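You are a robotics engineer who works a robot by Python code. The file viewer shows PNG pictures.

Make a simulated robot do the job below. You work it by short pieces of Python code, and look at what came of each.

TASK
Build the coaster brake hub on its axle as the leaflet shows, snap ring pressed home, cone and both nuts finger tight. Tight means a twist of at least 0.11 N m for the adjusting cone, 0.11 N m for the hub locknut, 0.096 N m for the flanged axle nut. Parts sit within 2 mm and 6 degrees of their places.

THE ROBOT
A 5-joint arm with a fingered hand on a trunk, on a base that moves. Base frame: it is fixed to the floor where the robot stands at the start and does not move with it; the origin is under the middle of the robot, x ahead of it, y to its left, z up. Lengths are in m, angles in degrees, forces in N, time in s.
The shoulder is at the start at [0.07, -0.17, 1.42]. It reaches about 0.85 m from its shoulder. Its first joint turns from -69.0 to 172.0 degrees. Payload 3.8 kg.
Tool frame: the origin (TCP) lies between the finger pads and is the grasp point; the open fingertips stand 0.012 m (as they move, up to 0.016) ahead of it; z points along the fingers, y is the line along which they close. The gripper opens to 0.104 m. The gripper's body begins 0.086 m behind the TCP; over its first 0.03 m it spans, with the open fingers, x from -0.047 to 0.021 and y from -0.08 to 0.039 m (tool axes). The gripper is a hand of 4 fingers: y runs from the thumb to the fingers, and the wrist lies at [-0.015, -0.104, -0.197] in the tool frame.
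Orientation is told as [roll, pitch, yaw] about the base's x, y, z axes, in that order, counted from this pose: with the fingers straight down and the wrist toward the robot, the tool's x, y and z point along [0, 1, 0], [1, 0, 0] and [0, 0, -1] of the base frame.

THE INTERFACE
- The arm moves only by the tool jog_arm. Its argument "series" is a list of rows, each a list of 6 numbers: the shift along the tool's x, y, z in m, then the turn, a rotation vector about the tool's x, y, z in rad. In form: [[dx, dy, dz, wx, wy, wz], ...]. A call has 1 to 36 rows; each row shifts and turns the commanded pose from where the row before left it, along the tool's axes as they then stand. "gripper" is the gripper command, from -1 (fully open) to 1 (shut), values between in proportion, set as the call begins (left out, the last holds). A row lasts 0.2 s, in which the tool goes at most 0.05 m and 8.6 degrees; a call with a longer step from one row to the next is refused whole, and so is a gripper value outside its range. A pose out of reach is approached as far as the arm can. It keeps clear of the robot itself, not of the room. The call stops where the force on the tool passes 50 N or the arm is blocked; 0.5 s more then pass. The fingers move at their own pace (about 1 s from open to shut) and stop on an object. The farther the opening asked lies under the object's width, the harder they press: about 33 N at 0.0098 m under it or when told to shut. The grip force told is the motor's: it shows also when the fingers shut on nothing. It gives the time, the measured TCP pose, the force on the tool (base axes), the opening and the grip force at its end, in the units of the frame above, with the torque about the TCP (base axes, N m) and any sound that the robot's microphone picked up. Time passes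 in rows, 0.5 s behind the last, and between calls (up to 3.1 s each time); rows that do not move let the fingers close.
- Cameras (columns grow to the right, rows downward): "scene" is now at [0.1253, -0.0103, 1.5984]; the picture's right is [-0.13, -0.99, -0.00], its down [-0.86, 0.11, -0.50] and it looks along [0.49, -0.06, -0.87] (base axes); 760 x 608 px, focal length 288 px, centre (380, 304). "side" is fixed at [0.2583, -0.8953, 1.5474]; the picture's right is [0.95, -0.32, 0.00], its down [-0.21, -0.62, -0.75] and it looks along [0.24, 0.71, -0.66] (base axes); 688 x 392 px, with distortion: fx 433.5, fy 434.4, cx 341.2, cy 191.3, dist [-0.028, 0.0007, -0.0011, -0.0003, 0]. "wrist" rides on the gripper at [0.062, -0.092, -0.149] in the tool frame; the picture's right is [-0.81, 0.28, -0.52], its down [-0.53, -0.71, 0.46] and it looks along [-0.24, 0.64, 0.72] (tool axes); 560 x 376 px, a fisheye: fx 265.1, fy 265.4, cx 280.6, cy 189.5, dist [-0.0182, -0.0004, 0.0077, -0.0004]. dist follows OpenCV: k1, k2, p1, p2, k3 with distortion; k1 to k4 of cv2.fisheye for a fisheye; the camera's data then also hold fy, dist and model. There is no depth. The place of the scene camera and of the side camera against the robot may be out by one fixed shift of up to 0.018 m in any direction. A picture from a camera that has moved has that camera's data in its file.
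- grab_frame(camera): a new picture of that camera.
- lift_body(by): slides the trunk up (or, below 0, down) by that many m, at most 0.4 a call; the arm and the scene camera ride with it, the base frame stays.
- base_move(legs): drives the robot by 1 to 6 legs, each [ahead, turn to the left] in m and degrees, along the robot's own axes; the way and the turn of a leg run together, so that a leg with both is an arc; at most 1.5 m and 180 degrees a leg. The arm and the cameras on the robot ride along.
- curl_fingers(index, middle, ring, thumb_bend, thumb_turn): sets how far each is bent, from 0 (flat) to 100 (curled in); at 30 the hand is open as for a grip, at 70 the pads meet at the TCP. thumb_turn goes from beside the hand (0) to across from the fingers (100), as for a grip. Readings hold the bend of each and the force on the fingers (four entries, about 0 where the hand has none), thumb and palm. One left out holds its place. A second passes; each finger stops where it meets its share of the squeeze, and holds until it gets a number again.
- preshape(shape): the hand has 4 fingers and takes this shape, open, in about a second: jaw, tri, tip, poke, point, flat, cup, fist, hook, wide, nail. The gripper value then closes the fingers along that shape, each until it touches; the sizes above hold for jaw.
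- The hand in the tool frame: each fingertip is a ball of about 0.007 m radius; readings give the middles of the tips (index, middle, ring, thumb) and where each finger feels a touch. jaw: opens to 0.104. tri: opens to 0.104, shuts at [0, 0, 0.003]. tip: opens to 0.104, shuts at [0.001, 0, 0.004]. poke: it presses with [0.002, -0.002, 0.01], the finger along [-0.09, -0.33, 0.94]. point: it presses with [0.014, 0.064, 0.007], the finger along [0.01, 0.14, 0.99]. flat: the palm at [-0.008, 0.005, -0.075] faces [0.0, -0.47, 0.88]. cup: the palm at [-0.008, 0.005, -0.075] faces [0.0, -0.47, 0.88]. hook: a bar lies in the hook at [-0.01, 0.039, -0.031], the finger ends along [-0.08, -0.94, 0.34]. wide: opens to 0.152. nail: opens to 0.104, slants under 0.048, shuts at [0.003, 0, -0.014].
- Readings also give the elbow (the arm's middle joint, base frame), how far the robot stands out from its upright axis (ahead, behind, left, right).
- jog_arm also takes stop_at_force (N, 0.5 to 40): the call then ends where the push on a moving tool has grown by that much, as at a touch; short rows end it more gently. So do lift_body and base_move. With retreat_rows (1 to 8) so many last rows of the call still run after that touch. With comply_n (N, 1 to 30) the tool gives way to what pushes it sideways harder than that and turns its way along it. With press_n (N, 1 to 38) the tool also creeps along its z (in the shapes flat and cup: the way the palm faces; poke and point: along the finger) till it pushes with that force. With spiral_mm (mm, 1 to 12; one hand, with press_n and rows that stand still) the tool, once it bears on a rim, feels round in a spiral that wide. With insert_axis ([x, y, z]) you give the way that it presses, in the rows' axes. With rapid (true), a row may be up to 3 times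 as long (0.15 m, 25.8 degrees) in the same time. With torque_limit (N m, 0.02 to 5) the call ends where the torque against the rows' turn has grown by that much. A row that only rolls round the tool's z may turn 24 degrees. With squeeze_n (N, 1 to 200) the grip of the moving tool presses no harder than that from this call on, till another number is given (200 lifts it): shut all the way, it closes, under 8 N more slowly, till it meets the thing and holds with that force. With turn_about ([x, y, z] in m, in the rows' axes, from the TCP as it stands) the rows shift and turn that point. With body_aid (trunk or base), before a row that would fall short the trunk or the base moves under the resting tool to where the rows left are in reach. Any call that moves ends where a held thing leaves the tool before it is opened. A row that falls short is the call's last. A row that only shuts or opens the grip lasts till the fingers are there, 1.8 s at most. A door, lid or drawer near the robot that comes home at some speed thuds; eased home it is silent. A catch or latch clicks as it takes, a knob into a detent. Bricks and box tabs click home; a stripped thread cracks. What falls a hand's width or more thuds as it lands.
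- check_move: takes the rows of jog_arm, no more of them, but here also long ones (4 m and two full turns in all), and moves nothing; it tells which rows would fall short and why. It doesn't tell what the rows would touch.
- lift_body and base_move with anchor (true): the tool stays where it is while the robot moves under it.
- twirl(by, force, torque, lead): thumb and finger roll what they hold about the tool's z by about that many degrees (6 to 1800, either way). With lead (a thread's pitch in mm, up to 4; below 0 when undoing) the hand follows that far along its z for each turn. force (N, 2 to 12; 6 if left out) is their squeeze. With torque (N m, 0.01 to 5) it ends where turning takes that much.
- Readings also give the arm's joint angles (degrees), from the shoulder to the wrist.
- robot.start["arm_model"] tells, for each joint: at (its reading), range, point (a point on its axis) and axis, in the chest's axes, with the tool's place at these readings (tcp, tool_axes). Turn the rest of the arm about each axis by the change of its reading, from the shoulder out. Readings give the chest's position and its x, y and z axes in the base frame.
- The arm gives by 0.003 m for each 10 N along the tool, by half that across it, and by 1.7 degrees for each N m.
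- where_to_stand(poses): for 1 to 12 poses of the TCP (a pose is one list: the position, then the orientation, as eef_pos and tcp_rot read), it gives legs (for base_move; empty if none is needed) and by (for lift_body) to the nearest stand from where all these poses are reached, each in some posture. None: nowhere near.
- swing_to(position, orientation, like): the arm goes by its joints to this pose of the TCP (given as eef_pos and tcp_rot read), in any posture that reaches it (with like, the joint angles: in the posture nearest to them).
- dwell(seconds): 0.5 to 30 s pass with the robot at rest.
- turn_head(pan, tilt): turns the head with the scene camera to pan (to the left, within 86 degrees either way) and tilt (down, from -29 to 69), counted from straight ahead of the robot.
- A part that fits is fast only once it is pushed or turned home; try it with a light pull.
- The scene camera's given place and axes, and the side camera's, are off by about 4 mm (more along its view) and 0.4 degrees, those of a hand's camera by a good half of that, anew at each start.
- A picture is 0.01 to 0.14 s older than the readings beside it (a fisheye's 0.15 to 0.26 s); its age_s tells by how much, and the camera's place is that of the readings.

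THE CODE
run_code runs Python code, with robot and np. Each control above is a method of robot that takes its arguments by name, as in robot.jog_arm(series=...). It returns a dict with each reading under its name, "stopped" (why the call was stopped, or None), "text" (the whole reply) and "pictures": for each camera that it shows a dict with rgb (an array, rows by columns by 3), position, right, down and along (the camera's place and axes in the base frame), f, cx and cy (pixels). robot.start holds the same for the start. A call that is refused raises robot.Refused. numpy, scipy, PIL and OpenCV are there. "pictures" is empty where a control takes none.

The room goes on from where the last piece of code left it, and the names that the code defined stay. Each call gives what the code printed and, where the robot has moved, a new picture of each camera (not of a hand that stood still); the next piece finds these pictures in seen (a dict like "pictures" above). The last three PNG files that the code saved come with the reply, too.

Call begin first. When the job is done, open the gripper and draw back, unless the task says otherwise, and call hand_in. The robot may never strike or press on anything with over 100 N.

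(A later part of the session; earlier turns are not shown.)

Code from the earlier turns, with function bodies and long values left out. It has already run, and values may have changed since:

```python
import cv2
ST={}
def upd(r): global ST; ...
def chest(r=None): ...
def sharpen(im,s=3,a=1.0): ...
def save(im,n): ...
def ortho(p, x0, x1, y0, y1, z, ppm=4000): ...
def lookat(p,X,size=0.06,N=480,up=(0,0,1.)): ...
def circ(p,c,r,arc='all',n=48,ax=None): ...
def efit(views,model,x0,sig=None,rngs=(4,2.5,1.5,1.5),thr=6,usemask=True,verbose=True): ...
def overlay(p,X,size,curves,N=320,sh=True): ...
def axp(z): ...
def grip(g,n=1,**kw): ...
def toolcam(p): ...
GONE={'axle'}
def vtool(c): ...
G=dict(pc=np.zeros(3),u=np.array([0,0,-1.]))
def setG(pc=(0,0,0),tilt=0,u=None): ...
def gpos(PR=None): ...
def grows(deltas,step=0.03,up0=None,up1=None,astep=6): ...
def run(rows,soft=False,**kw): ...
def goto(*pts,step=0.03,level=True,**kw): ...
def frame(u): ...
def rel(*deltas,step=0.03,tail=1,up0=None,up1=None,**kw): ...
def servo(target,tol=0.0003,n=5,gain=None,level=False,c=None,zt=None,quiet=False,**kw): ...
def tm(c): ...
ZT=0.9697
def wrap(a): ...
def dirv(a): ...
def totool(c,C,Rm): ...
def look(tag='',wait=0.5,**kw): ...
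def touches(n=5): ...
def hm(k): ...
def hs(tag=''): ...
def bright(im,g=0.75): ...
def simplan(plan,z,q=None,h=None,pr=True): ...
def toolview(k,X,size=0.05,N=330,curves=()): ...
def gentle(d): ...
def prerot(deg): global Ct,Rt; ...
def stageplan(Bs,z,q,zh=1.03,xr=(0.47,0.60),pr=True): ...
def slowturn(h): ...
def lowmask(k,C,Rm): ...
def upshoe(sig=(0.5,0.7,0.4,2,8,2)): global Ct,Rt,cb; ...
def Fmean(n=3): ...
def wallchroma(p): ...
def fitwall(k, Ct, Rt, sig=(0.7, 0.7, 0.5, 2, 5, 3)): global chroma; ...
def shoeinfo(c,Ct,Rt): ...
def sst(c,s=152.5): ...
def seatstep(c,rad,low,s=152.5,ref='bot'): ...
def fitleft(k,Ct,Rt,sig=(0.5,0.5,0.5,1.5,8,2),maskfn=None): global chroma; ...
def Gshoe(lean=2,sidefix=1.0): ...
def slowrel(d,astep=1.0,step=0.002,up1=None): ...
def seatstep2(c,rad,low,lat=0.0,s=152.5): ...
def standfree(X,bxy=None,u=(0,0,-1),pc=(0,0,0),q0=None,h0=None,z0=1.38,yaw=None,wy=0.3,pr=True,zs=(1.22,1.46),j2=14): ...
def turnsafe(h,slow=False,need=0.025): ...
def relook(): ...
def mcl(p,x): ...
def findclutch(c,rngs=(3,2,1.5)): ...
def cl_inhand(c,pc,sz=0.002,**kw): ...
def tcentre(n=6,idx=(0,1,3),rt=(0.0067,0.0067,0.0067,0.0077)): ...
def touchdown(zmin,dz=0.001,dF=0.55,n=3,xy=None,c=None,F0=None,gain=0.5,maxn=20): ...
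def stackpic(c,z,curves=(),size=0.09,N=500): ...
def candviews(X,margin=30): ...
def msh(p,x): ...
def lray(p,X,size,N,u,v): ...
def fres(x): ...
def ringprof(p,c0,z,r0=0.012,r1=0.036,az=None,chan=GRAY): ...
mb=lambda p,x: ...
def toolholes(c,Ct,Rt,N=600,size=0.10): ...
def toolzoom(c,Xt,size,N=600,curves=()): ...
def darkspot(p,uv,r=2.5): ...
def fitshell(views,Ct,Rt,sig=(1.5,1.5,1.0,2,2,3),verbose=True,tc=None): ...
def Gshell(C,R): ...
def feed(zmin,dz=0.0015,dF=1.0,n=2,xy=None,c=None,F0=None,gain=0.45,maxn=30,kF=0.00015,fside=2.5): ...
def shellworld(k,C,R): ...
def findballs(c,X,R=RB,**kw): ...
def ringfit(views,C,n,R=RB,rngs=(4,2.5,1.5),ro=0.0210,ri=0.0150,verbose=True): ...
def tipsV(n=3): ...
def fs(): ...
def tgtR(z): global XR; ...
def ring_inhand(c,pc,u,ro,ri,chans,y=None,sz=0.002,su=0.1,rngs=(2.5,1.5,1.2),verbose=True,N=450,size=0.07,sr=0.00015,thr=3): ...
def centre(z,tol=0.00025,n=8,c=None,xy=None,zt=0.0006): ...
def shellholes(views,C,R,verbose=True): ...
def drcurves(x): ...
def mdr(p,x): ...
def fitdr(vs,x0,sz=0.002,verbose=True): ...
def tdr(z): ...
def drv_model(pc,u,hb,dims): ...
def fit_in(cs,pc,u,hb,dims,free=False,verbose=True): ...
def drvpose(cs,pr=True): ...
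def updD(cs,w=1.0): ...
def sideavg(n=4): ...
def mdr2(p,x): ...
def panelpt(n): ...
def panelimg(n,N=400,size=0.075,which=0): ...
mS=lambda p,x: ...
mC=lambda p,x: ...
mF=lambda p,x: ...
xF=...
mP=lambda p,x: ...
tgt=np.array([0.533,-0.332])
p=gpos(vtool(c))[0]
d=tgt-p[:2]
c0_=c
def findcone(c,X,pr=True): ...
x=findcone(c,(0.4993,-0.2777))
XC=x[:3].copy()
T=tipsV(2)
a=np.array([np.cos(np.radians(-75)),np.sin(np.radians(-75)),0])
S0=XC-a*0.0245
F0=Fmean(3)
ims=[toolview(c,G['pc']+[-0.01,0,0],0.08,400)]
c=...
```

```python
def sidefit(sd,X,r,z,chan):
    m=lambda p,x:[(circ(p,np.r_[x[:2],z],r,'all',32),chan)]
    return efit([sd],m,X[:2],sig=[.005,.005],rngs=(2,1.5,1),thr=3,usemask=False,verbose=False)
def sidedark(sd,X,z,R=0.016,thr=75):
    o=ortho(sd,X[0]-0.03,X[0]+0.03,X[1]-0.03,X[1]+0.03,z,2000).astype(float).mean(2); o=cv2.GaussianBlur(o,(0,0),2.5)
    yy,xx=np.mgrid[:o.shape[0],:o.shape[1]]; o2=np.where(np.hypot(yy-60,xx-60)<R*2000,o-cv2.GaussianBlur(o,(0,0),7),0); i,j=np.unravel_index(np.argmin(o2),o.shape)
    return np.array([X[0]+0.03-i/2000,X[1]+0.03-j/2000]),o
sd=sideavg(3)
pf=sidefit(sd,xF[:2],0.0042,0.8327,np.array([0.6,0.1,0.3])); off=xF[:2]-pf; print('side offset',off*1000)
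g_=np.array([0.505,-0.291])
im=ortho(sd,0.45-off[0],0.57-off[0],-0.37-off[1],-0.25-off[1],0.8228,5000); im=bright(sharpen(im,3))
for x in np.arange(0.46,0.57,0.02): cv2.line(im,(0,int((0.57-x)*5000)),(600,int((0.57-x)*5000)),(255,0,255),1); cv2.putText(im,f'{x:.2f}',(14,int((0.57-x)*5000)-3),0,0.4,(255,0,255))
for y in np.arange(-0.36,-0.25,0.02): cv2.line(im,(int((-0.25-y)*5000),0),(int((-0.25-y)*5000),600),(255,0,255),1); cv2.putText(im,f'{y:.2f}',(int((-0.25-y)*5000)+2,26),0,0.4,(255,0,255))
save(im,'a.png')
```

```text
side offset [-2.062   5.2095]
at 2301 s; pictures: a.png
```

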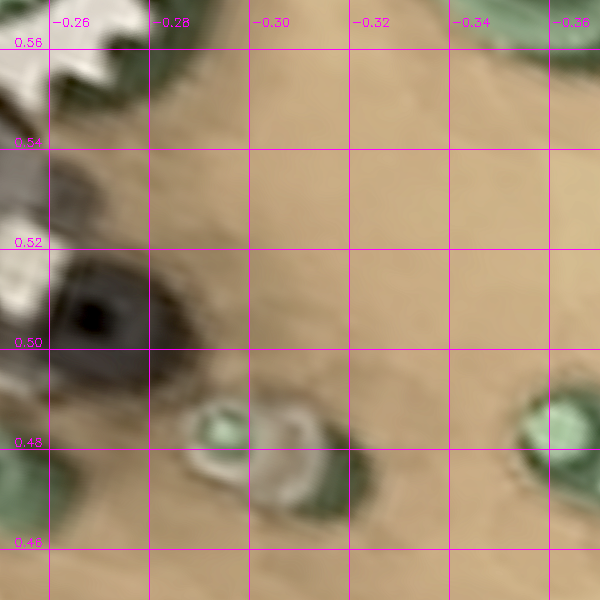

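```python
off=np.array([-0.003,-0.021])
def conepos(g):
    sd=sideavg(2); p,o=sidedark(sd,np.array(g)-off,0.8228,R=0.009); return p+off,sd
cp,sd=conepos((0.503,-0.290)); print(cp)
tgt=np.array([0.532,-0.331]); ims=[]
for i in range(7):
    d=tgt-cp; L=np.linalg.norm(d)
    if L<0.005: break
    d/=L; p=gpos(vtool(c))[0]; cur=(cp-p[:2]); rr=np.linalg.norm(cur); cur/=rr
    ang=wrap(np.degrees(np.arctan2(d[1],d[0])-np.arctan2(cur[1],cur[0]))); ang=np.clip(ang,-30,30); a_=np.arctan2(cur[1],cur[0])+np.radians(ang); d=np.array([np.cos(a_),np.sin(a_)])
    s=min(0.011,L); b0=cp-d*0.0225; b1=cp+d*(s-0.0193)
    r=rel(np.r_[b0-p[:2],0.8187-p[2]],np.r_[b1-b0,0],step=0.002,stop_at_force=2,soft=True); c=look(verbose=False)
    cp,sd=conepos(cp+d*s); print(i,'finger',np.round(gpos(vtool(c))[0]*1000,1),'cone',np.round(cp*1000,1),'gap',round(np.linalg.norm(cp-gpos(vtool(c))[0][:2])*1000,1),ST['finger forces'][0])
    ims.append(bright(sharpen(lookat(sd,np.r_[cp-off,0.8228],0.08,260),2)))
    if r['stopped']: break
save(np.hstack(ims),'a.png')
```

```text
[ 0.5085 -0.2875]
0 finger [ 504.7 -279.5  819.7] cone [ 515.2 -294.7] gap 18.4 0.0
1 finger [ 512.2 -287.4  818. ] cone [ 522.8 -303.2] gap 19.0 0.1
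2 finger [ 520.5 -294.9  819.4] cone [ 531.3 -311.6] gap 19.9 0.1
3 finger [ 529.2 -303.6  818.1] cone [ 540.3 -321.6] gap 21.1 0.1
STOPPED stopped in row 7: the force on the tool changed by as much as was asked; the commanded pos None
4 finger [ 539.3 -300.2  819.3] cone [ 544.6 -337.1] gap 37.3 3.2
at 2317 s; pictures: scene, wrist, side, a.png
```

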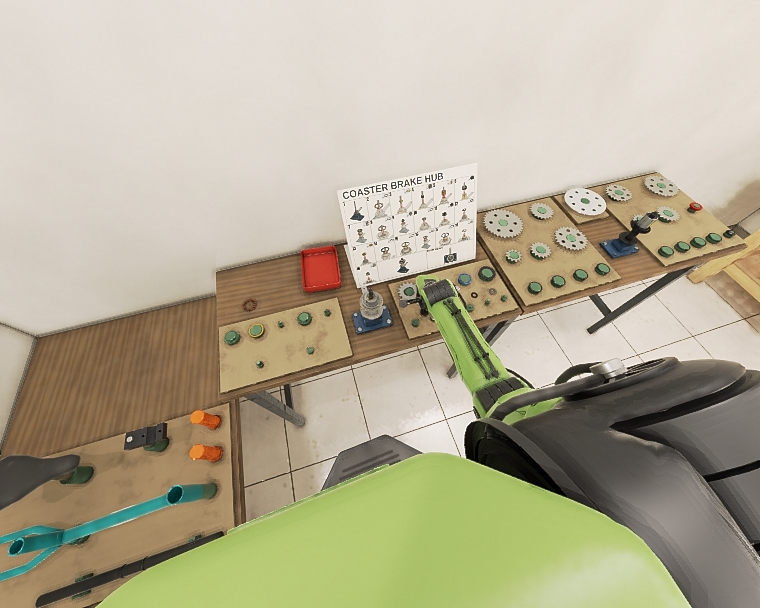

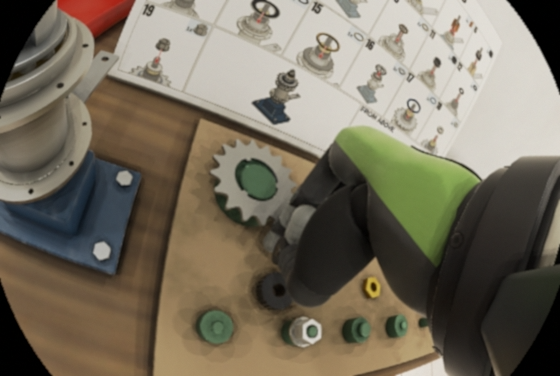

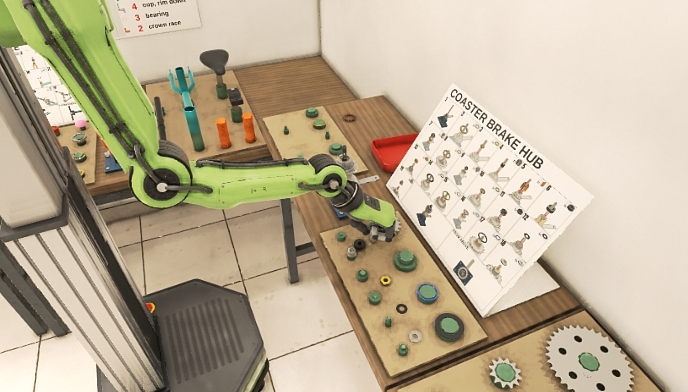

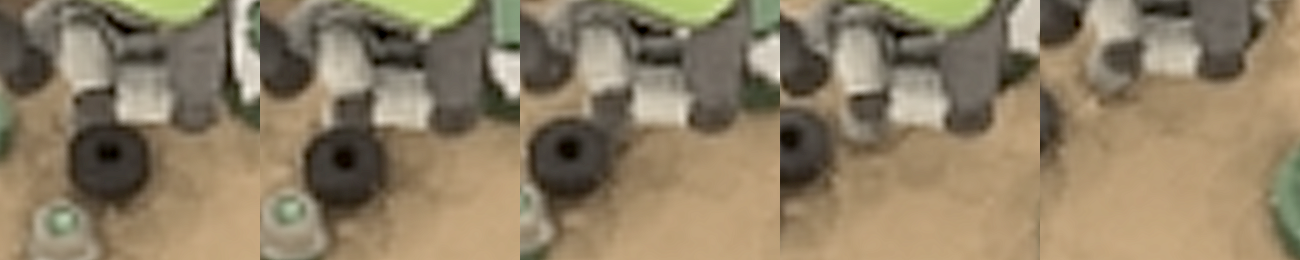

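```python
print(ST.get('touch'),ST['ft_force'])
rel((-0.006,-0.004,0),step=0.002); rel((0,0,0.05),step=0.008,stop_at_force=3,soft=True)
upd(robot.preshape(shape='tip')); grip(0.2,3,squeeze_n=10); fs()
setG((-0.0025,-0.0020,0.0048),0)
goto((0.52,-0.335,0.87),step=0.015); c=look()
im=bright(ortho(c,0.44,0.63,-0.40,-0.22,0.823,4000))
for x in np.arange(0.44,0.63,0.02): cv2.line(im,(0,int((0.63-x)*4000)),(12,int((0.63-x)*4000)),(255,0,255),1); cv2.putText(im,f'{x:.2f}',(14,int((0.63-x)*4000)+4),0,0.4,(255,0,255))
for y in np.arange(-0.40,-0.22,0.02): cv2.line(im,(int((-0.22-y)*4000),0),(int((-0.22-y)*4000),12),(255,0,255),1); cv2.putText(im,f'{y:.2f}',(int((-0.22-y)*4000)-18,26),0,0.4,(255,0,255))
save(im,'a.png')
```

```text
[[0.0093, 0.0081, -0.0083], None, None, None] [-2.5, -0.8, 0.9]
open 0.0382 bend {'bend': [53.0, 93.0, 95.0, 55.0, 100.0]} tips [[1.0, 28.0, 5.0], [-9.0, -4.0, -47.0], [-25.0, -7.0, -55.0], [0.0, -29.0, 3.0]] ff [0.1, 0.0, 0.0, 0.1, 0.0, 0.0] tip
 loc n=128+0 med=0.25 w=[ 0.6  1.7  0.1 -1.   0.8 -1.2] sdTCP=[0.05 0.05 0.14]
at 2325 s; pictures: scene, wrist, side, a.png
```

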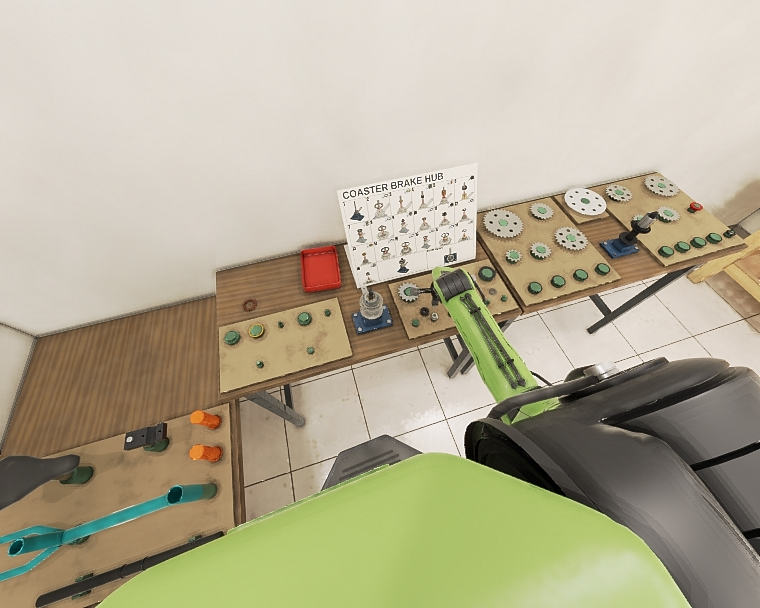

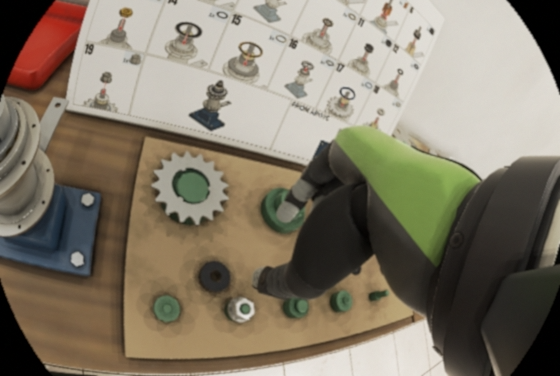

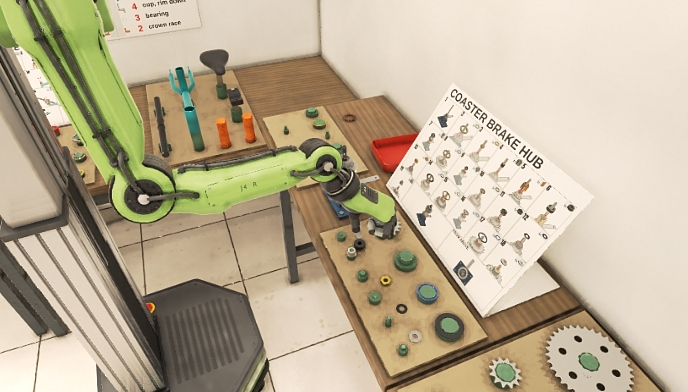

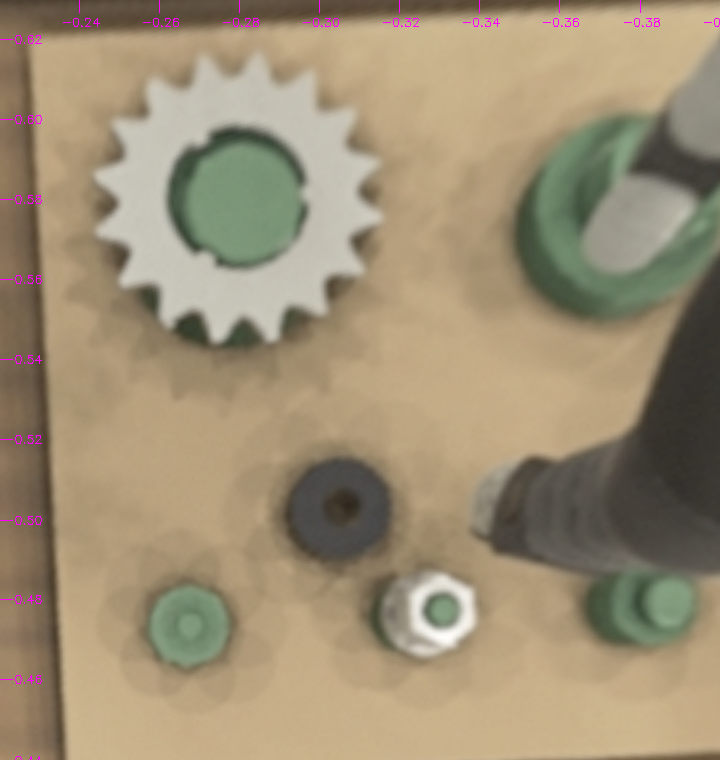

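```python
x=findcone(c,(0.5035,-0.3055)); XC=x[:3].copy()
grip(0.3,3); T=tipsV(3); print(T*1000)
TP=np.array([-0.0018,-0.0020,0.0052]); setG(TP,0)
goto(np.r_[XC[:2],0.842],step=0.012)
tcn=lambda z:(lambda c:np.r_[findcone(c,XC,False)[:2],z])
c=servo(tcn(0.834),tol=0.0004,level=True,n=3); XC[:2]=findcone(c,XC)[:2]; F0=Fmean(3)
rel((0,0,-0.014),step=0.003,stop_at_force=2,soft=True)
c=centre(0.8185,xy=XC[:2],n=5,tol=0.0004,zt=0.0004); print(Fmean(2)-F0); c_open=c
grip(0.8,8,squeeze_n=8); hs(); print(Fmean(3)-F0); fs(); c_pick=look(verbose=False); print(touches(5))
save(np.hstack([toolview(k,TP,0.06,500) for k in (c_open,c_pick)]),'a.png')
```

```text
fit [ 503.18 -305.15  823.5    12.6     4.61] sd [0.07 0.06 0.05 0.06 0.04] n 70/70 med 0.17px
[[ -3.3   23.25   4.9 ]
 [-11.2   -5.65 -45.7 ]
 [-27.3   -8.45 -52.9 ]
 [ -1.6  -27.45   4.2 ]]
  servo 0: err mm [ 0.73 -0.94 -7.8 ] tilt deg [-0.2   0.03] n 106 F [-0.7, 0.8, -0.1] ('target', array([ 503.1, -305.3,  834. ]))
  servo 1: err mm [ 0.11 -0.81 -1.82] tilt deg [-0.11 -0.08] n 101 F [0.6, 0.4, 0.6] ('target', array([ 503.4, -305.4,  834. ]))
  servo 2: err mm [-0.25  0.01 -0.44] tilt deg [-0.14 -0.07] n 99 F [-0.4, -0.7, -1.5] ('target', array([ 503.1, -305.2,  834. ]))
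  fit [ 503.09 -305.22  823.5    12.44    4.52] sd [0.07 0.07 0.05 0.07 0.05] n 70/70 med 0.23px
  centred in 3 err [0.29 0.26 0.39] tilt [-0.09  0.06] F [0.2, -0.7, 0.0] ff 0.0 0.0
[-0.03    0.0617  0.205 ]
 open 0.0217 ff 7.2 7.1 touch [[1.0, 13.4, 4.5], [1.4, -12.0, 3.5]] q [ -0.  16.  81. -46.  26.]
[-0.0033  0.1433  0.1867]
open 0.0217 bend {'bend': [61.0, 100.0, 100.0, 63.0, 100.0]} tips [[0.0, 19.0, 4.0], [-9.0, -3.0, -58.0], [-26.0, -6.0, -66.0], [0.0, -17.0, 3.0]] ff [7.1, 0.1, 0.0, 0.0, 7.2, 0.0] tip
(array([ 1., 13.,  4.]), array([ -0. , -12.1,   2.8]), array([-0.3, -0.1, -0.1]))
at 2346 s; pictures: scene, wrist, side, a.png
```

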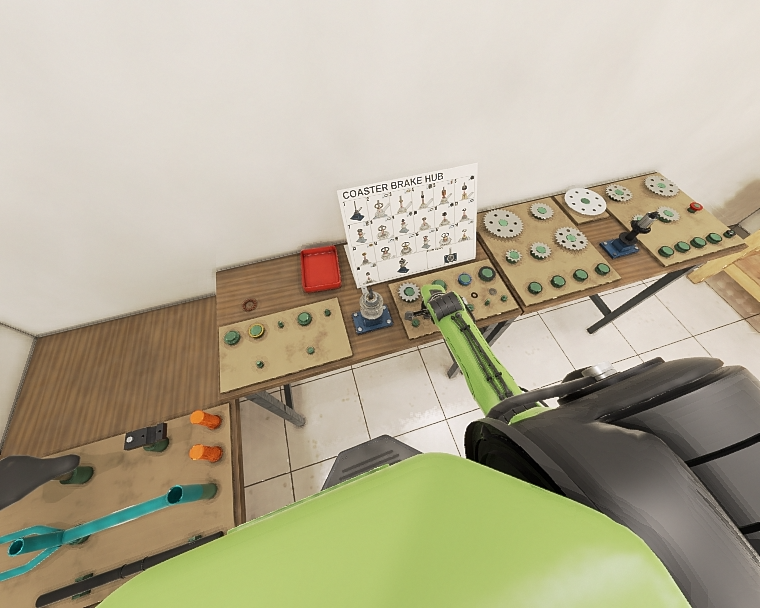

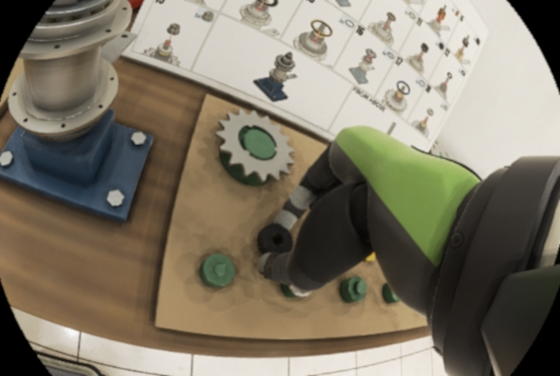

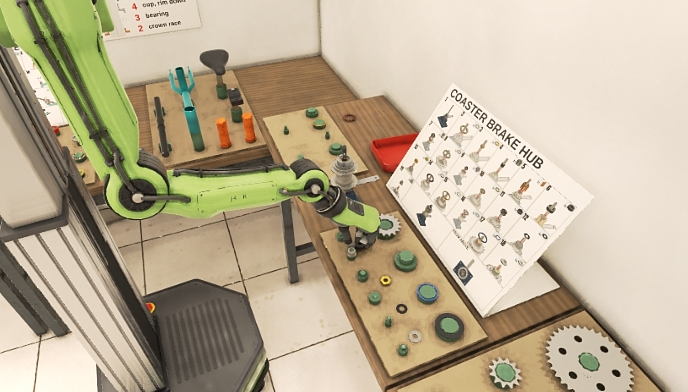

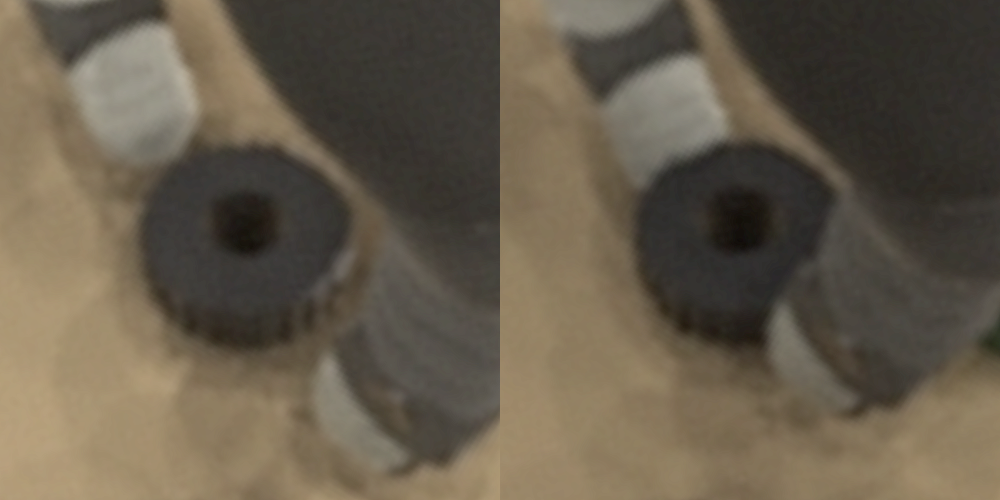

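```python
CH1=np.array([0.5,0.4,0.1]); CH2=np.array([0.1,0.3,0.6])
xk=findcone(c_pick,XC); Ct,Rt=totool(c_pick,xk[:3],np.eye(3)); u0=Rt[:,2]; print(Ct*1000,u0)
def conein(cs,pc,u,pr=True,su=0.1,sz=0.0004):
    vs=[]
    for c in cs: t=toolcam(c); t['mask']=np.full((376,560),255,np.uint8); vs.append(t)
    e1,e2=frame(u)
    def PU(x): uu=u+x[3]*100*e1+x[4]*100*e2; return pc+x[:3],uu/np.linalg.norm(uu)
    def m(p,x):
        cc,uu=PU(x); return [(circ(p,cc,0.0126,(-200,-80),64,uu),CH1),(circ(p,cc,0.0046,'all',32,uu),CH2),(circ(p,cc-HK*uu,0.0126,(-75,5),64,uu),CH1)]
    x=efit(vs,m,np.zeros(5),sig=[.001,.001,sz,su/100,su/100],rngs=(2,1.5,1.2),thr=2,verbose=False); cc,uu=PU(x)
    if pr: print('  cone top',np.round(cc*1000,2),'u',np.round(uu,3))
    return cc,uu,[cv[0] for cv,ch in m(vs[0],x)]
best=[]
for HK in (0.008,0.009,0.010,0.011): 
    print(HK); conein([c_pick],Ct,u0)
HK=0.009
rel((0,0,0.005),step=0.001); c=look(verbose=False); hs(); pa,ua,cva=conein([c_pick],Ct,u0); pb,ub,cvb=conein([c],Ct,u0)
save(np.hstack([toolview(c_pick,TP,0.05,500,cva),toolview(c,TP,0.05,500,cvb)]),'a.png')
```

```text
fit [ 504.47 -304.47  823.5    12.59    4.58] sd [0.09 0.08 0.05 0.08 0.05] n 50/70 med 0.17px
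[-0.4775 -0.7098 -0.2301] [-0.0005  0.0018 -1.    ]
0.008
  cone top [-0.91 -0.81 -0.04] u [ 0.089  0.077 -0.993]
0.009
  cone top [-0.78 -0.36  0.11] u [ 0.181  0.085 -0.98 ]
0.01
  cone top [-0.59 -0.45  0.  ] u [ 0.273  0.046 -0.961]
0.011
  cone top [-0.87 -0.84 -0.08] u [ 0.075  0.075 -0.994]
 open 0.0214 ff 7.3 7.3 touch [[1.1, 13.6, 4.2], [0.3, -12.1, 2.6]] q [ -1.  16.  82. -47.  26.]
  cone top [-0.78 -0.36  0.11] u [ 0.181  0.085 -0.98 ]
  cone top [-1.16 -0.18  0.06] u [ 0.196  0.117 -0.974]
at 2348 s; pictures: scene, wrist, side, a.png
```

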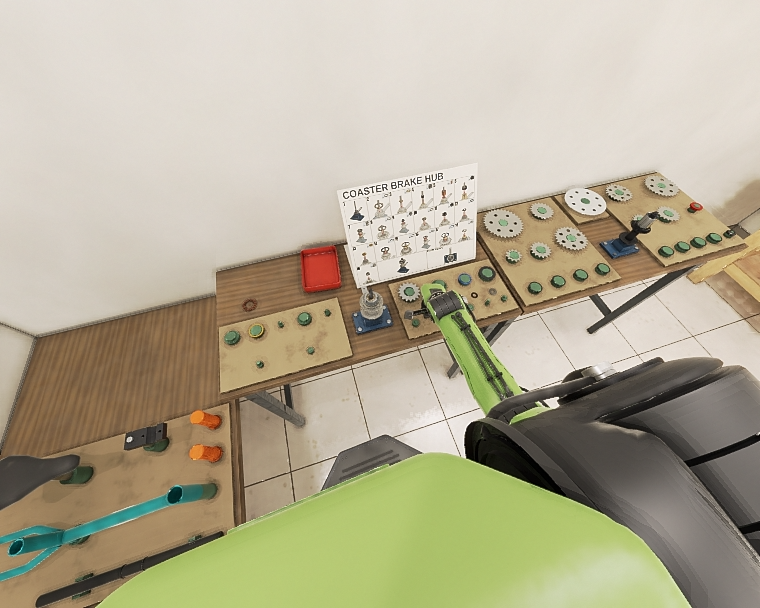

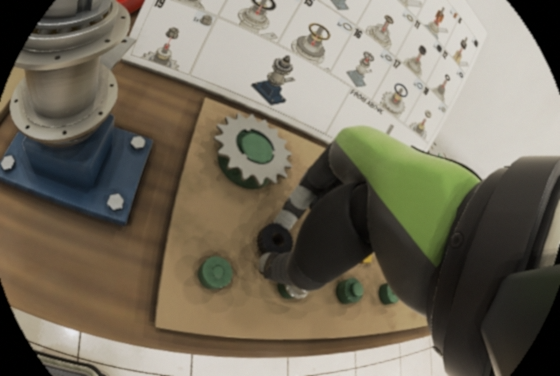

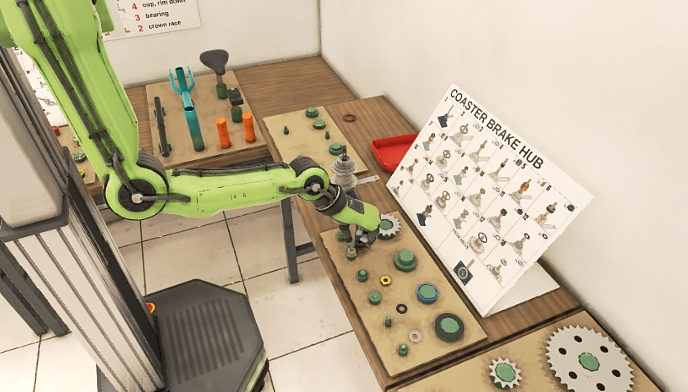

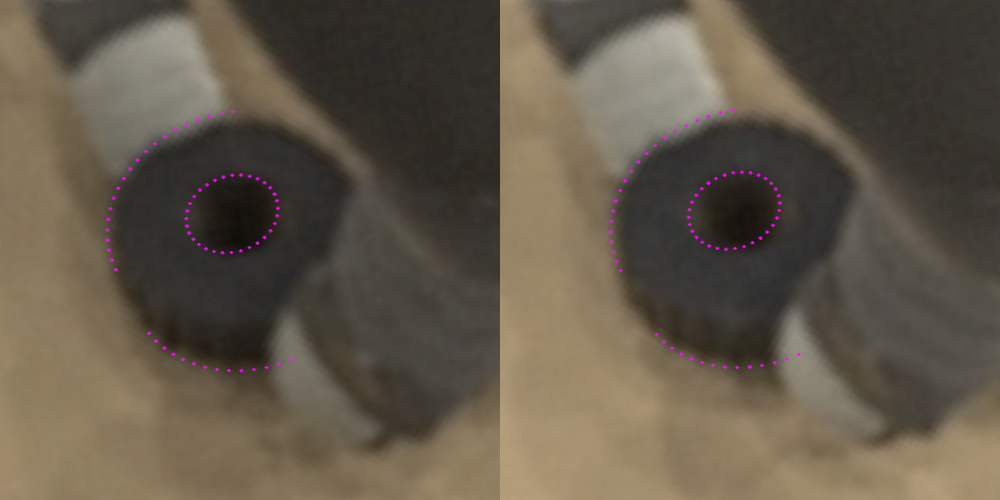

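```python
setG(Ct,u=u0)
goto((0.532,-0.331,0.8275),step=0.006); c=look(verbose=False); print(gpos(vtool(c))[0]*1000); F1=Fmean(3)
r=rel((0,0,-0.006),step=0.0007,stop_at_force=1.0,soft=True); c=look(verbose=False); print(gpos(vtool(c))[0]*1000,Fmean(2)-F1); hs(); c_a=c
r=upd(robot.twirl(by=60,force=4)); print(r['text'])
c=look(verbose=False); print(gpos(vtool(c))[0]*1000)
save(np.hstack([toolview(k,TP,0.07,500) for k in (c_a,c)]),'a.png')
```

```text
[ 530.9278 -328.6545  830.1346]
[ 531.4971 -328.4714  823.4524] [-0.095   0.09    0.5783]
 open 0.0216 ff 7.3 7.5 touch [[0.9, 12.6, 3.6], [0.1, -12.1, 3.6]] q [  5.  17.  74. -46.  29.]
time: 2360.7
eef_pos: [0.5319, -0.3307, 0.8226]
tcp_rot: [-0.1, -0.1, -19.2]
ft_force: [0.1, -0.4, -0.5]
ft_torque: [-0.02, 0.01, 0.04]
opening: 0.0294
grip_force: 0.0
shape: tip
bend: [59.0, 95.0, 98.0, 61.0, 100.0]
finger forces: [0.0, 0.0, 0.1, 0.1, 0.0, 0.0]
fingertips: [[0.003, 0.0217, 0.0046], [-0.0088, -0.0029, -0.0508], [-0.0259, -0.0045, -0.0602], [-0.0051, -0.0212, 0.0031]]
joint angles: [4.8, 17.1, 0.0, 74.1, 0.0, -45.7, 28.9]
elbow: [0.156, -0.3068, 1.0968]
trunk travel left (down, up): [-0.872, 0.068]
robot x, y, heading: [0.0011, -0.0527, 6.3]
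stands out: [0.548, 0.272, 0.309, 0.386]
chest position: [0.0004, -0.0539, 1.419]
chest axes: [[0.9943, 0.1066, 0.0], [-0.1066, 0.9943, 0.0002], [0.0001, -0.0002, 1.0]]
head pan, tilt: [-20.1, 60.0]
fingers rolled: 58.0
strokes: 2
[ 531.318  -328.6587  823.3399]
at 2361 s; pictures: scene, wrist, side, a.png
```

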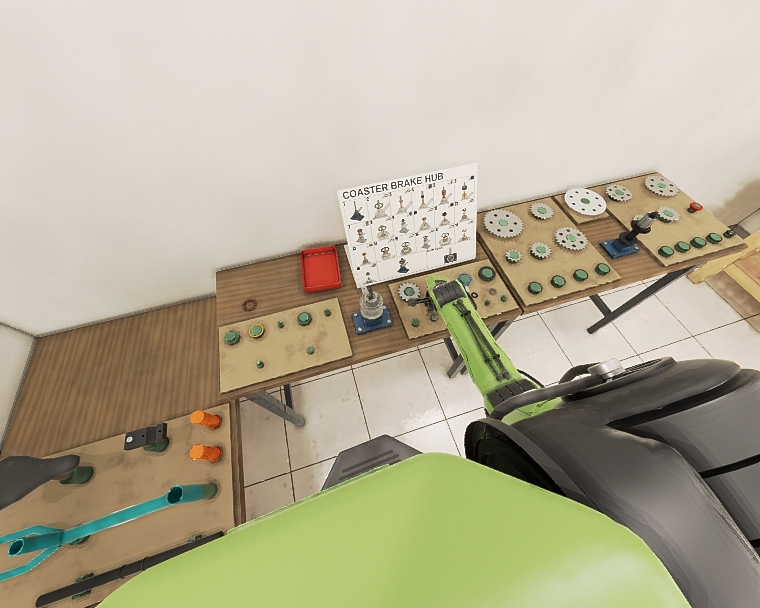

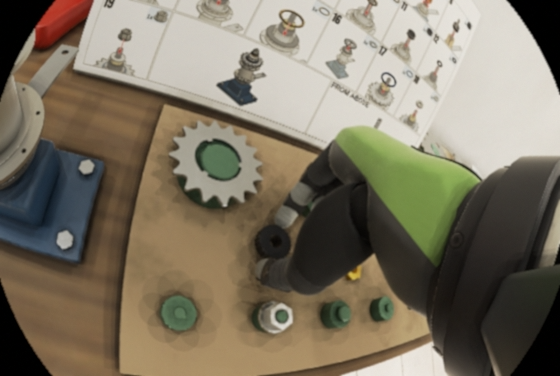

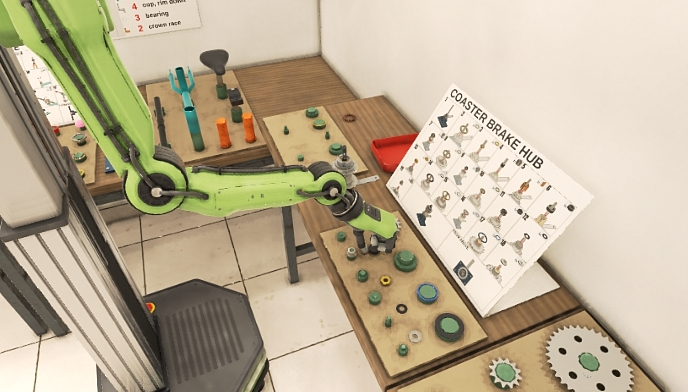

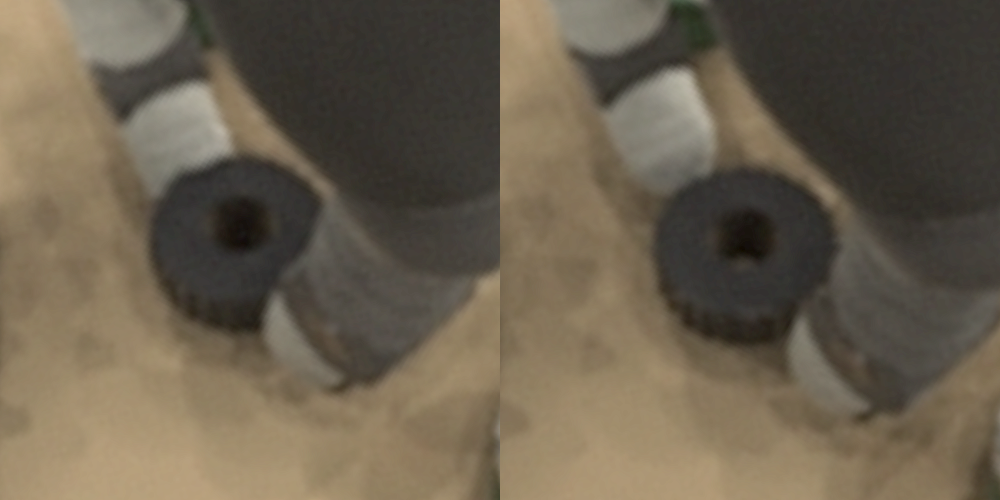

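```python
grip(0.3,4); fs()
setG(TP,0); c=look(verbose=False); XC=findcone(c,(0.530,-0.328))[:3].copy()
TP=np.array([-0.0018,-0.0016,0.0052]); setG(TP,0)
c=centre(0.8185,xy=XC[:2],n=5,tol=0.0003,zt=0.0004); x=findcone(c,XC); print(x[:2]*1000-gpos(vtool(c))[0][:2]*1000); c_open=c
F0=Fmean(3)
grip(0.8,8,squeeze_n=8); hs(); print(Fmean(3)-F0); fs(); c_pick=look(verbose=False); print(touches(8))
xk=findcone(c_pick,XC); Ct,Rt=totool(c_pick,xk[:3],np.eye(3)); u0=Rt[:,2]; print(Ct*1000,u0)
save(np.hstack([toolview(k,TP,0.06,500) for k in (c_open,c_pick)]),'a.png')
```

```text
open 0.0364 bend {'bend': [55.0, 93.0, 95.0, 56.0, 100.0]} tips [[0.0, 26.0, 4.0], [-9.0, -4.0, -47.0], [-25.0, -8.0, -54.0], [-0.0, -26.0, 3.0]] ff [0.1, 0.0, 0.0, 0.1, 0.0, 0.0] tip
  fit [ 529.18 -327.75  823.49   12.38    4.46] sd [0.07 0.07 0.05 0.06 0.05] n 69/70 med 0.25px
  centred in 5 err [-0.39  0.23  0.13] tilt [0.01 0.01] F [0.5, 0.2, 0.6] ff 0.0 0.1
  fit [ 529.2  -327.93  823.49   12.41    4.41] sd [0.07 0.07 0.05 0.07 0.05] n 68/70 med 0.27px
[-0.3679  0.0518]
 open 0.0221 ff 6.8 6.9 touch [[-0.3, 12.5, 3.9], [0.2, -12.4, 2.5]] q [  5.  17.  74. -46.  28.]
[ 0.12   -0.2367 -0.0333]
open 0.0221 bend {'bend': [61.0, 100.0, 100.0, 62.0, 100.0]} tips [[0.0, 19.0, 5.0], [-7.0, -3.0, -59.0], [-25.0, -5.0, -67.0], [-0.0, -18.0, 3.0]] ff [6.8, 0.1, 0.0, 0.0, 6.9, 0.0] tip
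(array([ 0.9, 12.9,  4.2]), array([ -0.4, -12. ,   3. ]), array([-0.,  0.,  0.]))
  fit [ 530.7  -327.58  823.5    12.55    4.6 ] sd [0.08 0.09 0.05 0.08 0.05] n 55/70 med 0.25px
[-1.0434 -0.7194 -0.0794] [-0.0001 -0.0003 -1.    ]
at 2378 s; pictures: scene, wrist, side, a.png
```

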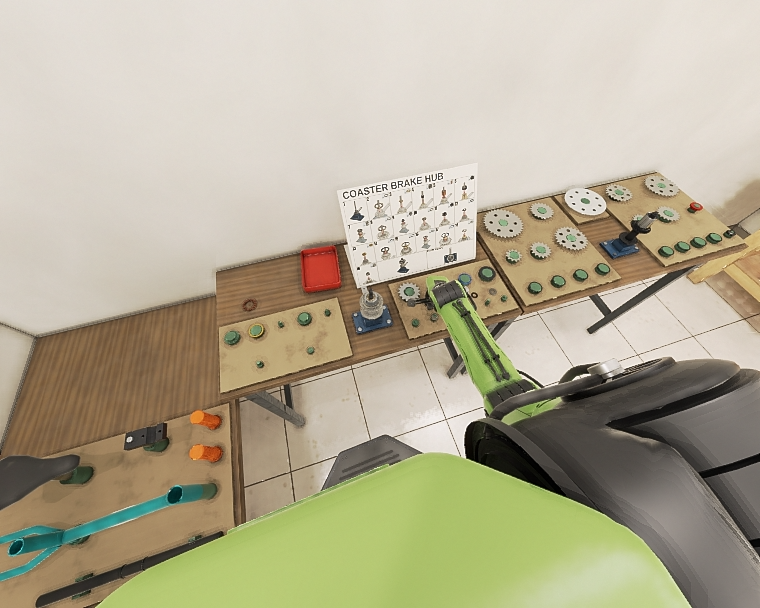

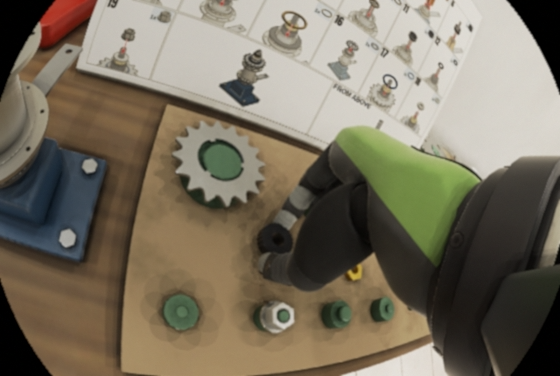

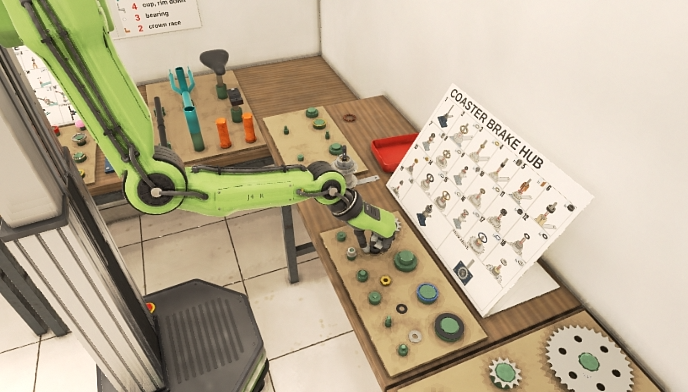

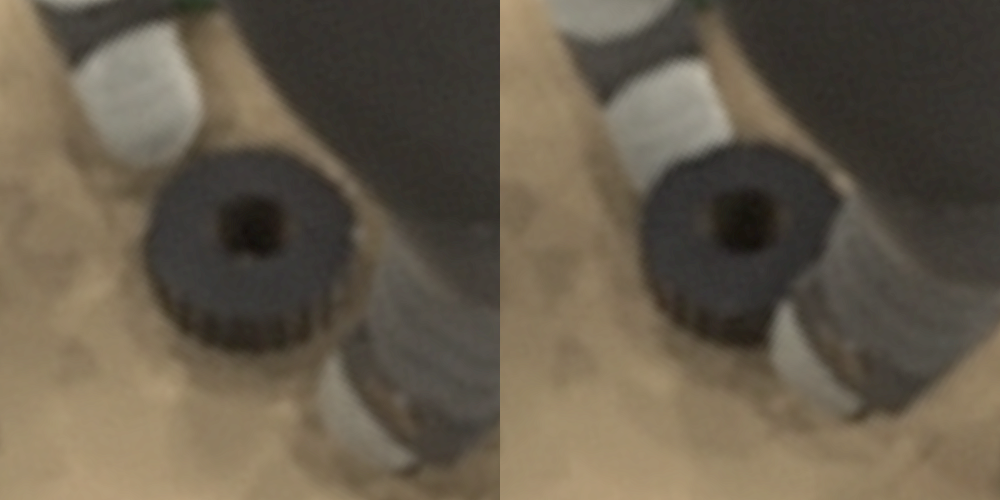

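```python
GONE.add('cone')
def regtool(ca,cb,X,size=0.034,N=170,mask=None):
    """shift (mm, image right/down) of the part between two in-hand pictures"""
    A=[cv2.GaussianBlur(np.asarray(lookat(toolcamF(k),np.diag([1.,-1,-1])@X,size,N)).astype(np.float32).mean(2),(0,0),2) for k in (ca,cb)]
    return A
def toolcamF(k):
    t=toolcam(k); t2=dict(t); F=np.diag([1.,-1,-1])
    for key in ('position','right','down','along'): t2[key]=F@np.array(t[key])
    return t2
setG(np.array([-0.0012,-0.0010,-0.0001])-0.0138*u0,u=u0)
rel((0,0,0.004),step=0.001); rel((0,0,0.03),step=0.006); hs()
print(simplan([(None,(0.51,-0.30,0.995)),(17,axp(0.995)),(None,axp(0.93))],chest()[0][2]))
goto((0.51,-0.30,0.995),step=0.012); turnsafe(17,slow=True); c=relook(); hs()
goto(axp(0.99),step=0.01); c=servo(axp(ZT+0.004),tol=0.0004,level=True,n=3); hs()
save(np.hstack([toolview(c_pick,TP,0.06,450),toolview(c,TP,0.06,450),bright(sharpen(lookat(sideavg(4),axp(ZT+0.02),0.08,450),2))]),'a.png')
```

```text
open 0.0219 ff 7.2 7.2 touch [[1.1, 13.2, 3.7], [0.2, -11.9, 3.0]] q [  3.  18.  83. -53.  31.]
None [ 0.531 -0.329  0.843] -> (0.51, -0.3, 0.995) [  4.  21. 114. -87.  36.] yaw -25 cond,e [4.051 0.   ] clear 0.026
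17 [ 0.547 -0.199  0.995] -> [ 0.5226 -0.1475  0.995 ] [  2.  13. 119. -86.  22.] yaw -2 cond,e [3.467 0.   ] clear 0.046
None [ 0.523 -0.148  0.995] -> [ 0.5226 -0.1475  0.93  ] [ -2.  12. 109. -72.  20.] yaw 1 cond,e [3.303 0.   ] clear 0.008
[np.float64(4.051060369870891), np.float64(9.999999334058962e-09), np.float64(0.008029993563659483)]
turn clear 0.057
 loc n=104+0 med=0.43 w=[ 0.3 -0.2  0.2  2.4  0.4 -0.5] sdTCP=[0.17 0.14 0.13]
 open 0.021 ff 6.9 7.2 touch [[0.5, 13.2, 4.1], [0.1, -11.7, 3.5]] q [  4.  21. 114. -87.  36.]
  servo 0: err mm [ -0.08  -1.64 -16.91] tilt deg [ 0.07 -0.1 ] n 51 F [0.9, 0.2, 0.4] 
  servo 1: err mm [ 0.68 -0.57 -0.09] tilt deg [ 0.06 -0.24] n 54 F [-0.2, -0.6, -1.0] 
  servo 2: err mm [ 0.49 -0.4   0.13] tilt deg [ 0.06 -0.2 ] n 55 F [-0.5, 0.3, 0.1] 
  servo 3: err mm [-0.63  0.59  0.41] tilt deg [ 0.05 -0.06] n 54 F [-0.1, 0.3, -0.5] 
 open 0.021 ff 7.3 7.3 touch [[1.0, 12.5, 3.9], [-1.4, -12.3, 3.3]] q [  0.  13. 116. -81.  22.]
at 2392 s; pictures: scene, wrist, side, a.png
```

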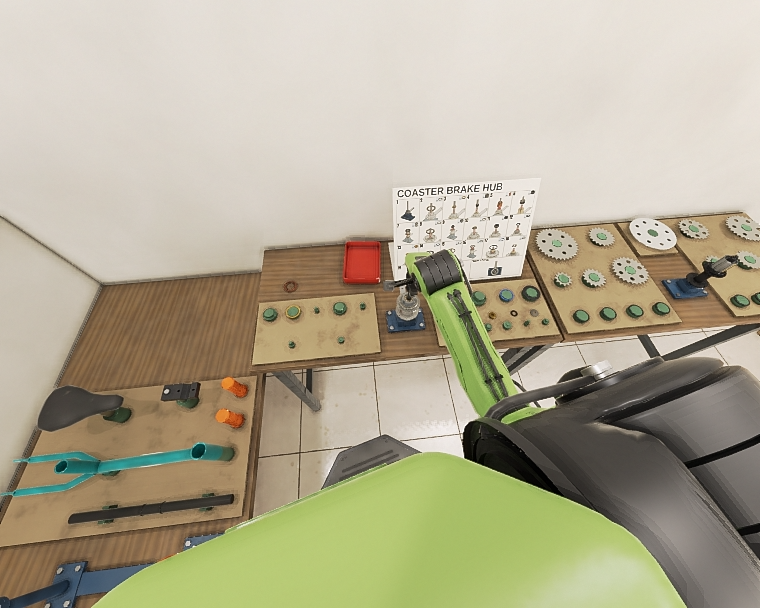

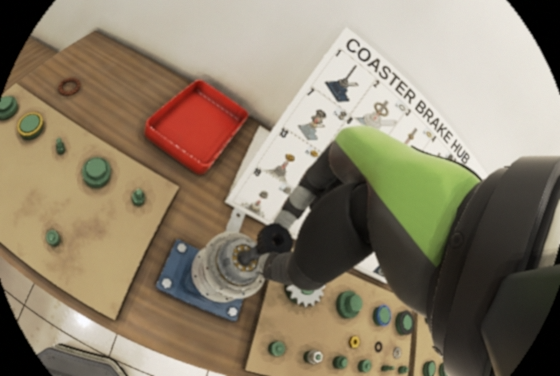

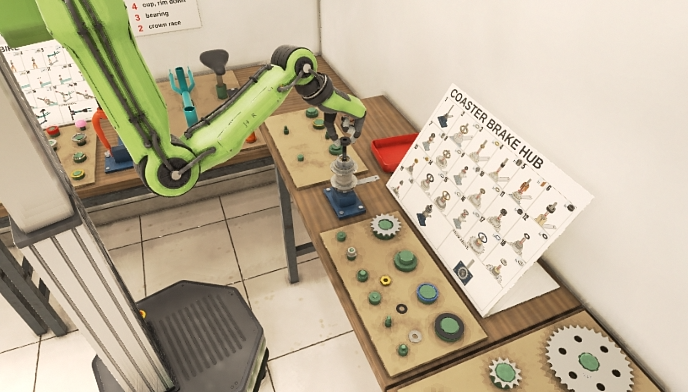

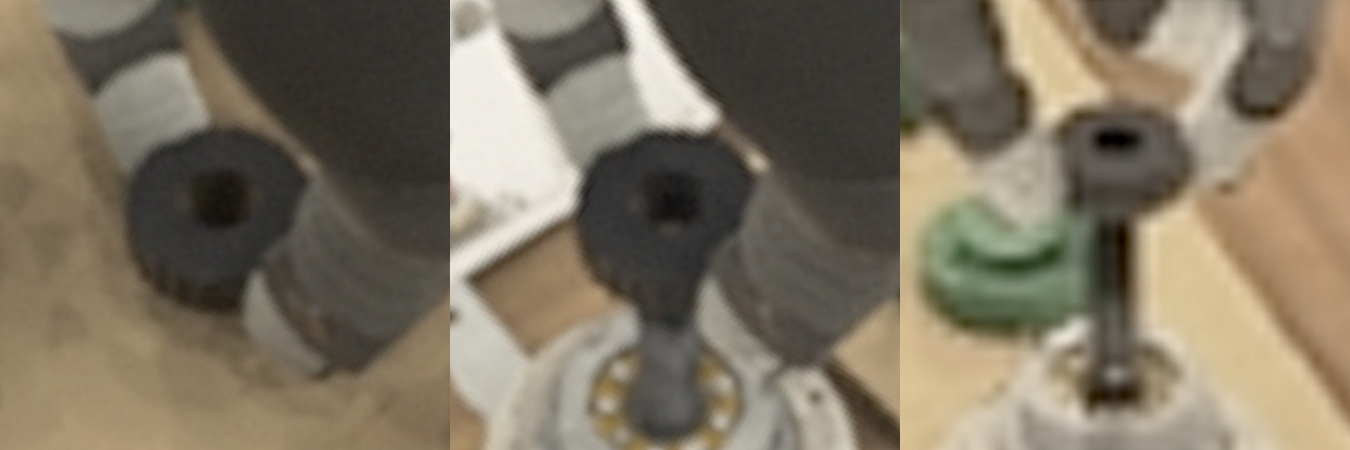

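```python
c=centre(ZT+0.002,n=6,tol=0.0003); F0=Fmean(5)
c=touchdown(ZT-0.012,dz=0.001,dF=0.8,n=2,F0=F0,c=c); hs(); print(ST['text'][-300:])
save(np.hstack([toolview(c_pick,TP,0.06,450),toolview(c,TP,0.06,450),bright(sharpen(lookat(sideavg(4),axp(ZT+0.02),0.08,450),2))]),'a.png')
```

```text
centred in 3 err [0.15 0.14 0.43] tilt [ 0.04 -0.14] F [-0.1, 0.1, -0.6] ff 7.3 7.3
F0 [ 0.05 -0.   -0.36]
  z 970.12 xy err [0.04 0.22] dF [0.25 0.02 0.36] ff [7.3, 0.1, 0.1, 0.0, 7.4, 0.0] 0.021
  z 969.75 xy err [-0.22 -0.24] dF [0.16 0.27 0.15] ff [7.2, 0.0, 0.0, 0.0, 7.3, 0.0] 0.021
  z 969.77 xy err [-0.14 -0.35] dF [-0.06 -0.    0.24] ff [7.3, 0.0, 0.0, 0.0, 7.3, 0.0] 0.021
  z 967.81 xy err [-0.56  0.18] dF [-0.31 -0.1   0.23] ff [6.5, 0.1, 0.1, 0.0, 6.7, 0.1] 0.019
  z 966.56 xy err [ 0.32 -0.89] dF [ 0.31 -0.19  0.18] ff [7.2, 0.0, 0.0, 0.0, 6.6, 0.0] 0.0192
  z 965.14 xy err [0.15 0.13] dF [0.35 0.26 0.21] ff [7.1, 0.0, 0.0, 0.0, 6.7, 0.1] 0.0197
  z 964.13 xy err [0.07 0.27] dF [-0.23  0.   -0.11] ff [7.1, 0.0, 0.0, 0.0, 7.0, 0.1] 0.0197
  z 963.76 xy err [-0.09  0.26] dF [-0.28  0.04  0.2 ] ff [7.1, 0.0, 0.0, 0.1, 6.9, 0.0] 0.0197
  z 962.54 xy err [-0.33  0.27] dF [-0.07  0.14 -0.14] ff [7.3, 0.0, 0.1, 0.0, 7.3, 0.1] 0.0228
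  z 961.23 xy err [-0.31  0.32] dF [0.04 0.13 0.13] ff [7.4, 0.1, 0.0, 0.1, 7.3, 0.0] 0.0228
  z 960.99 xy err [ 0.39 -0.47] dF [ 1.27 -0.41  0.18] ff [7.8, 0.1, 0.0, 0.0, 6.2, 0.1] 0.0232
  z 960.20 xy err [ 0.16 -0.21] dF [ 0.07 -0.26  0.14] ff [7.1, 0.0, 0.0, 0.1, 7.0, 0.0] 0.0232
  z 957.79 xy err [-0.12 -0.16] dF [0.26 0.56 0.29] ff [7.4, 0.0, 0.0, 0.0, 7.3, 0.0] 0.0232
 open 0.0232 ff 7.4 7.3 touch [[-0.2, 12.9, 2.8], [-1.1, -11.7, 3.1]] q [ -0.  13. 113. -78.  22.]
.0903]
trunk travel left (down, up): [-0.872, 0.068]
robot x, y, heading: [0.0023, -0.0547, 16.8]
stands out: [0.519, 0.272, 0.309, 0.309]
chest position: [0.0005, -0.0537, 1.419]
chest axes: [[0.9561, 0.2931, -0.0001], [-0.2931, 0.9561, 0.0001], [0.0001, -0.0001, 1.0]]
head pan, tilt: [-20.1, 60.0]
at 2421 s; pictures: scene, wrist, side, a.png
```

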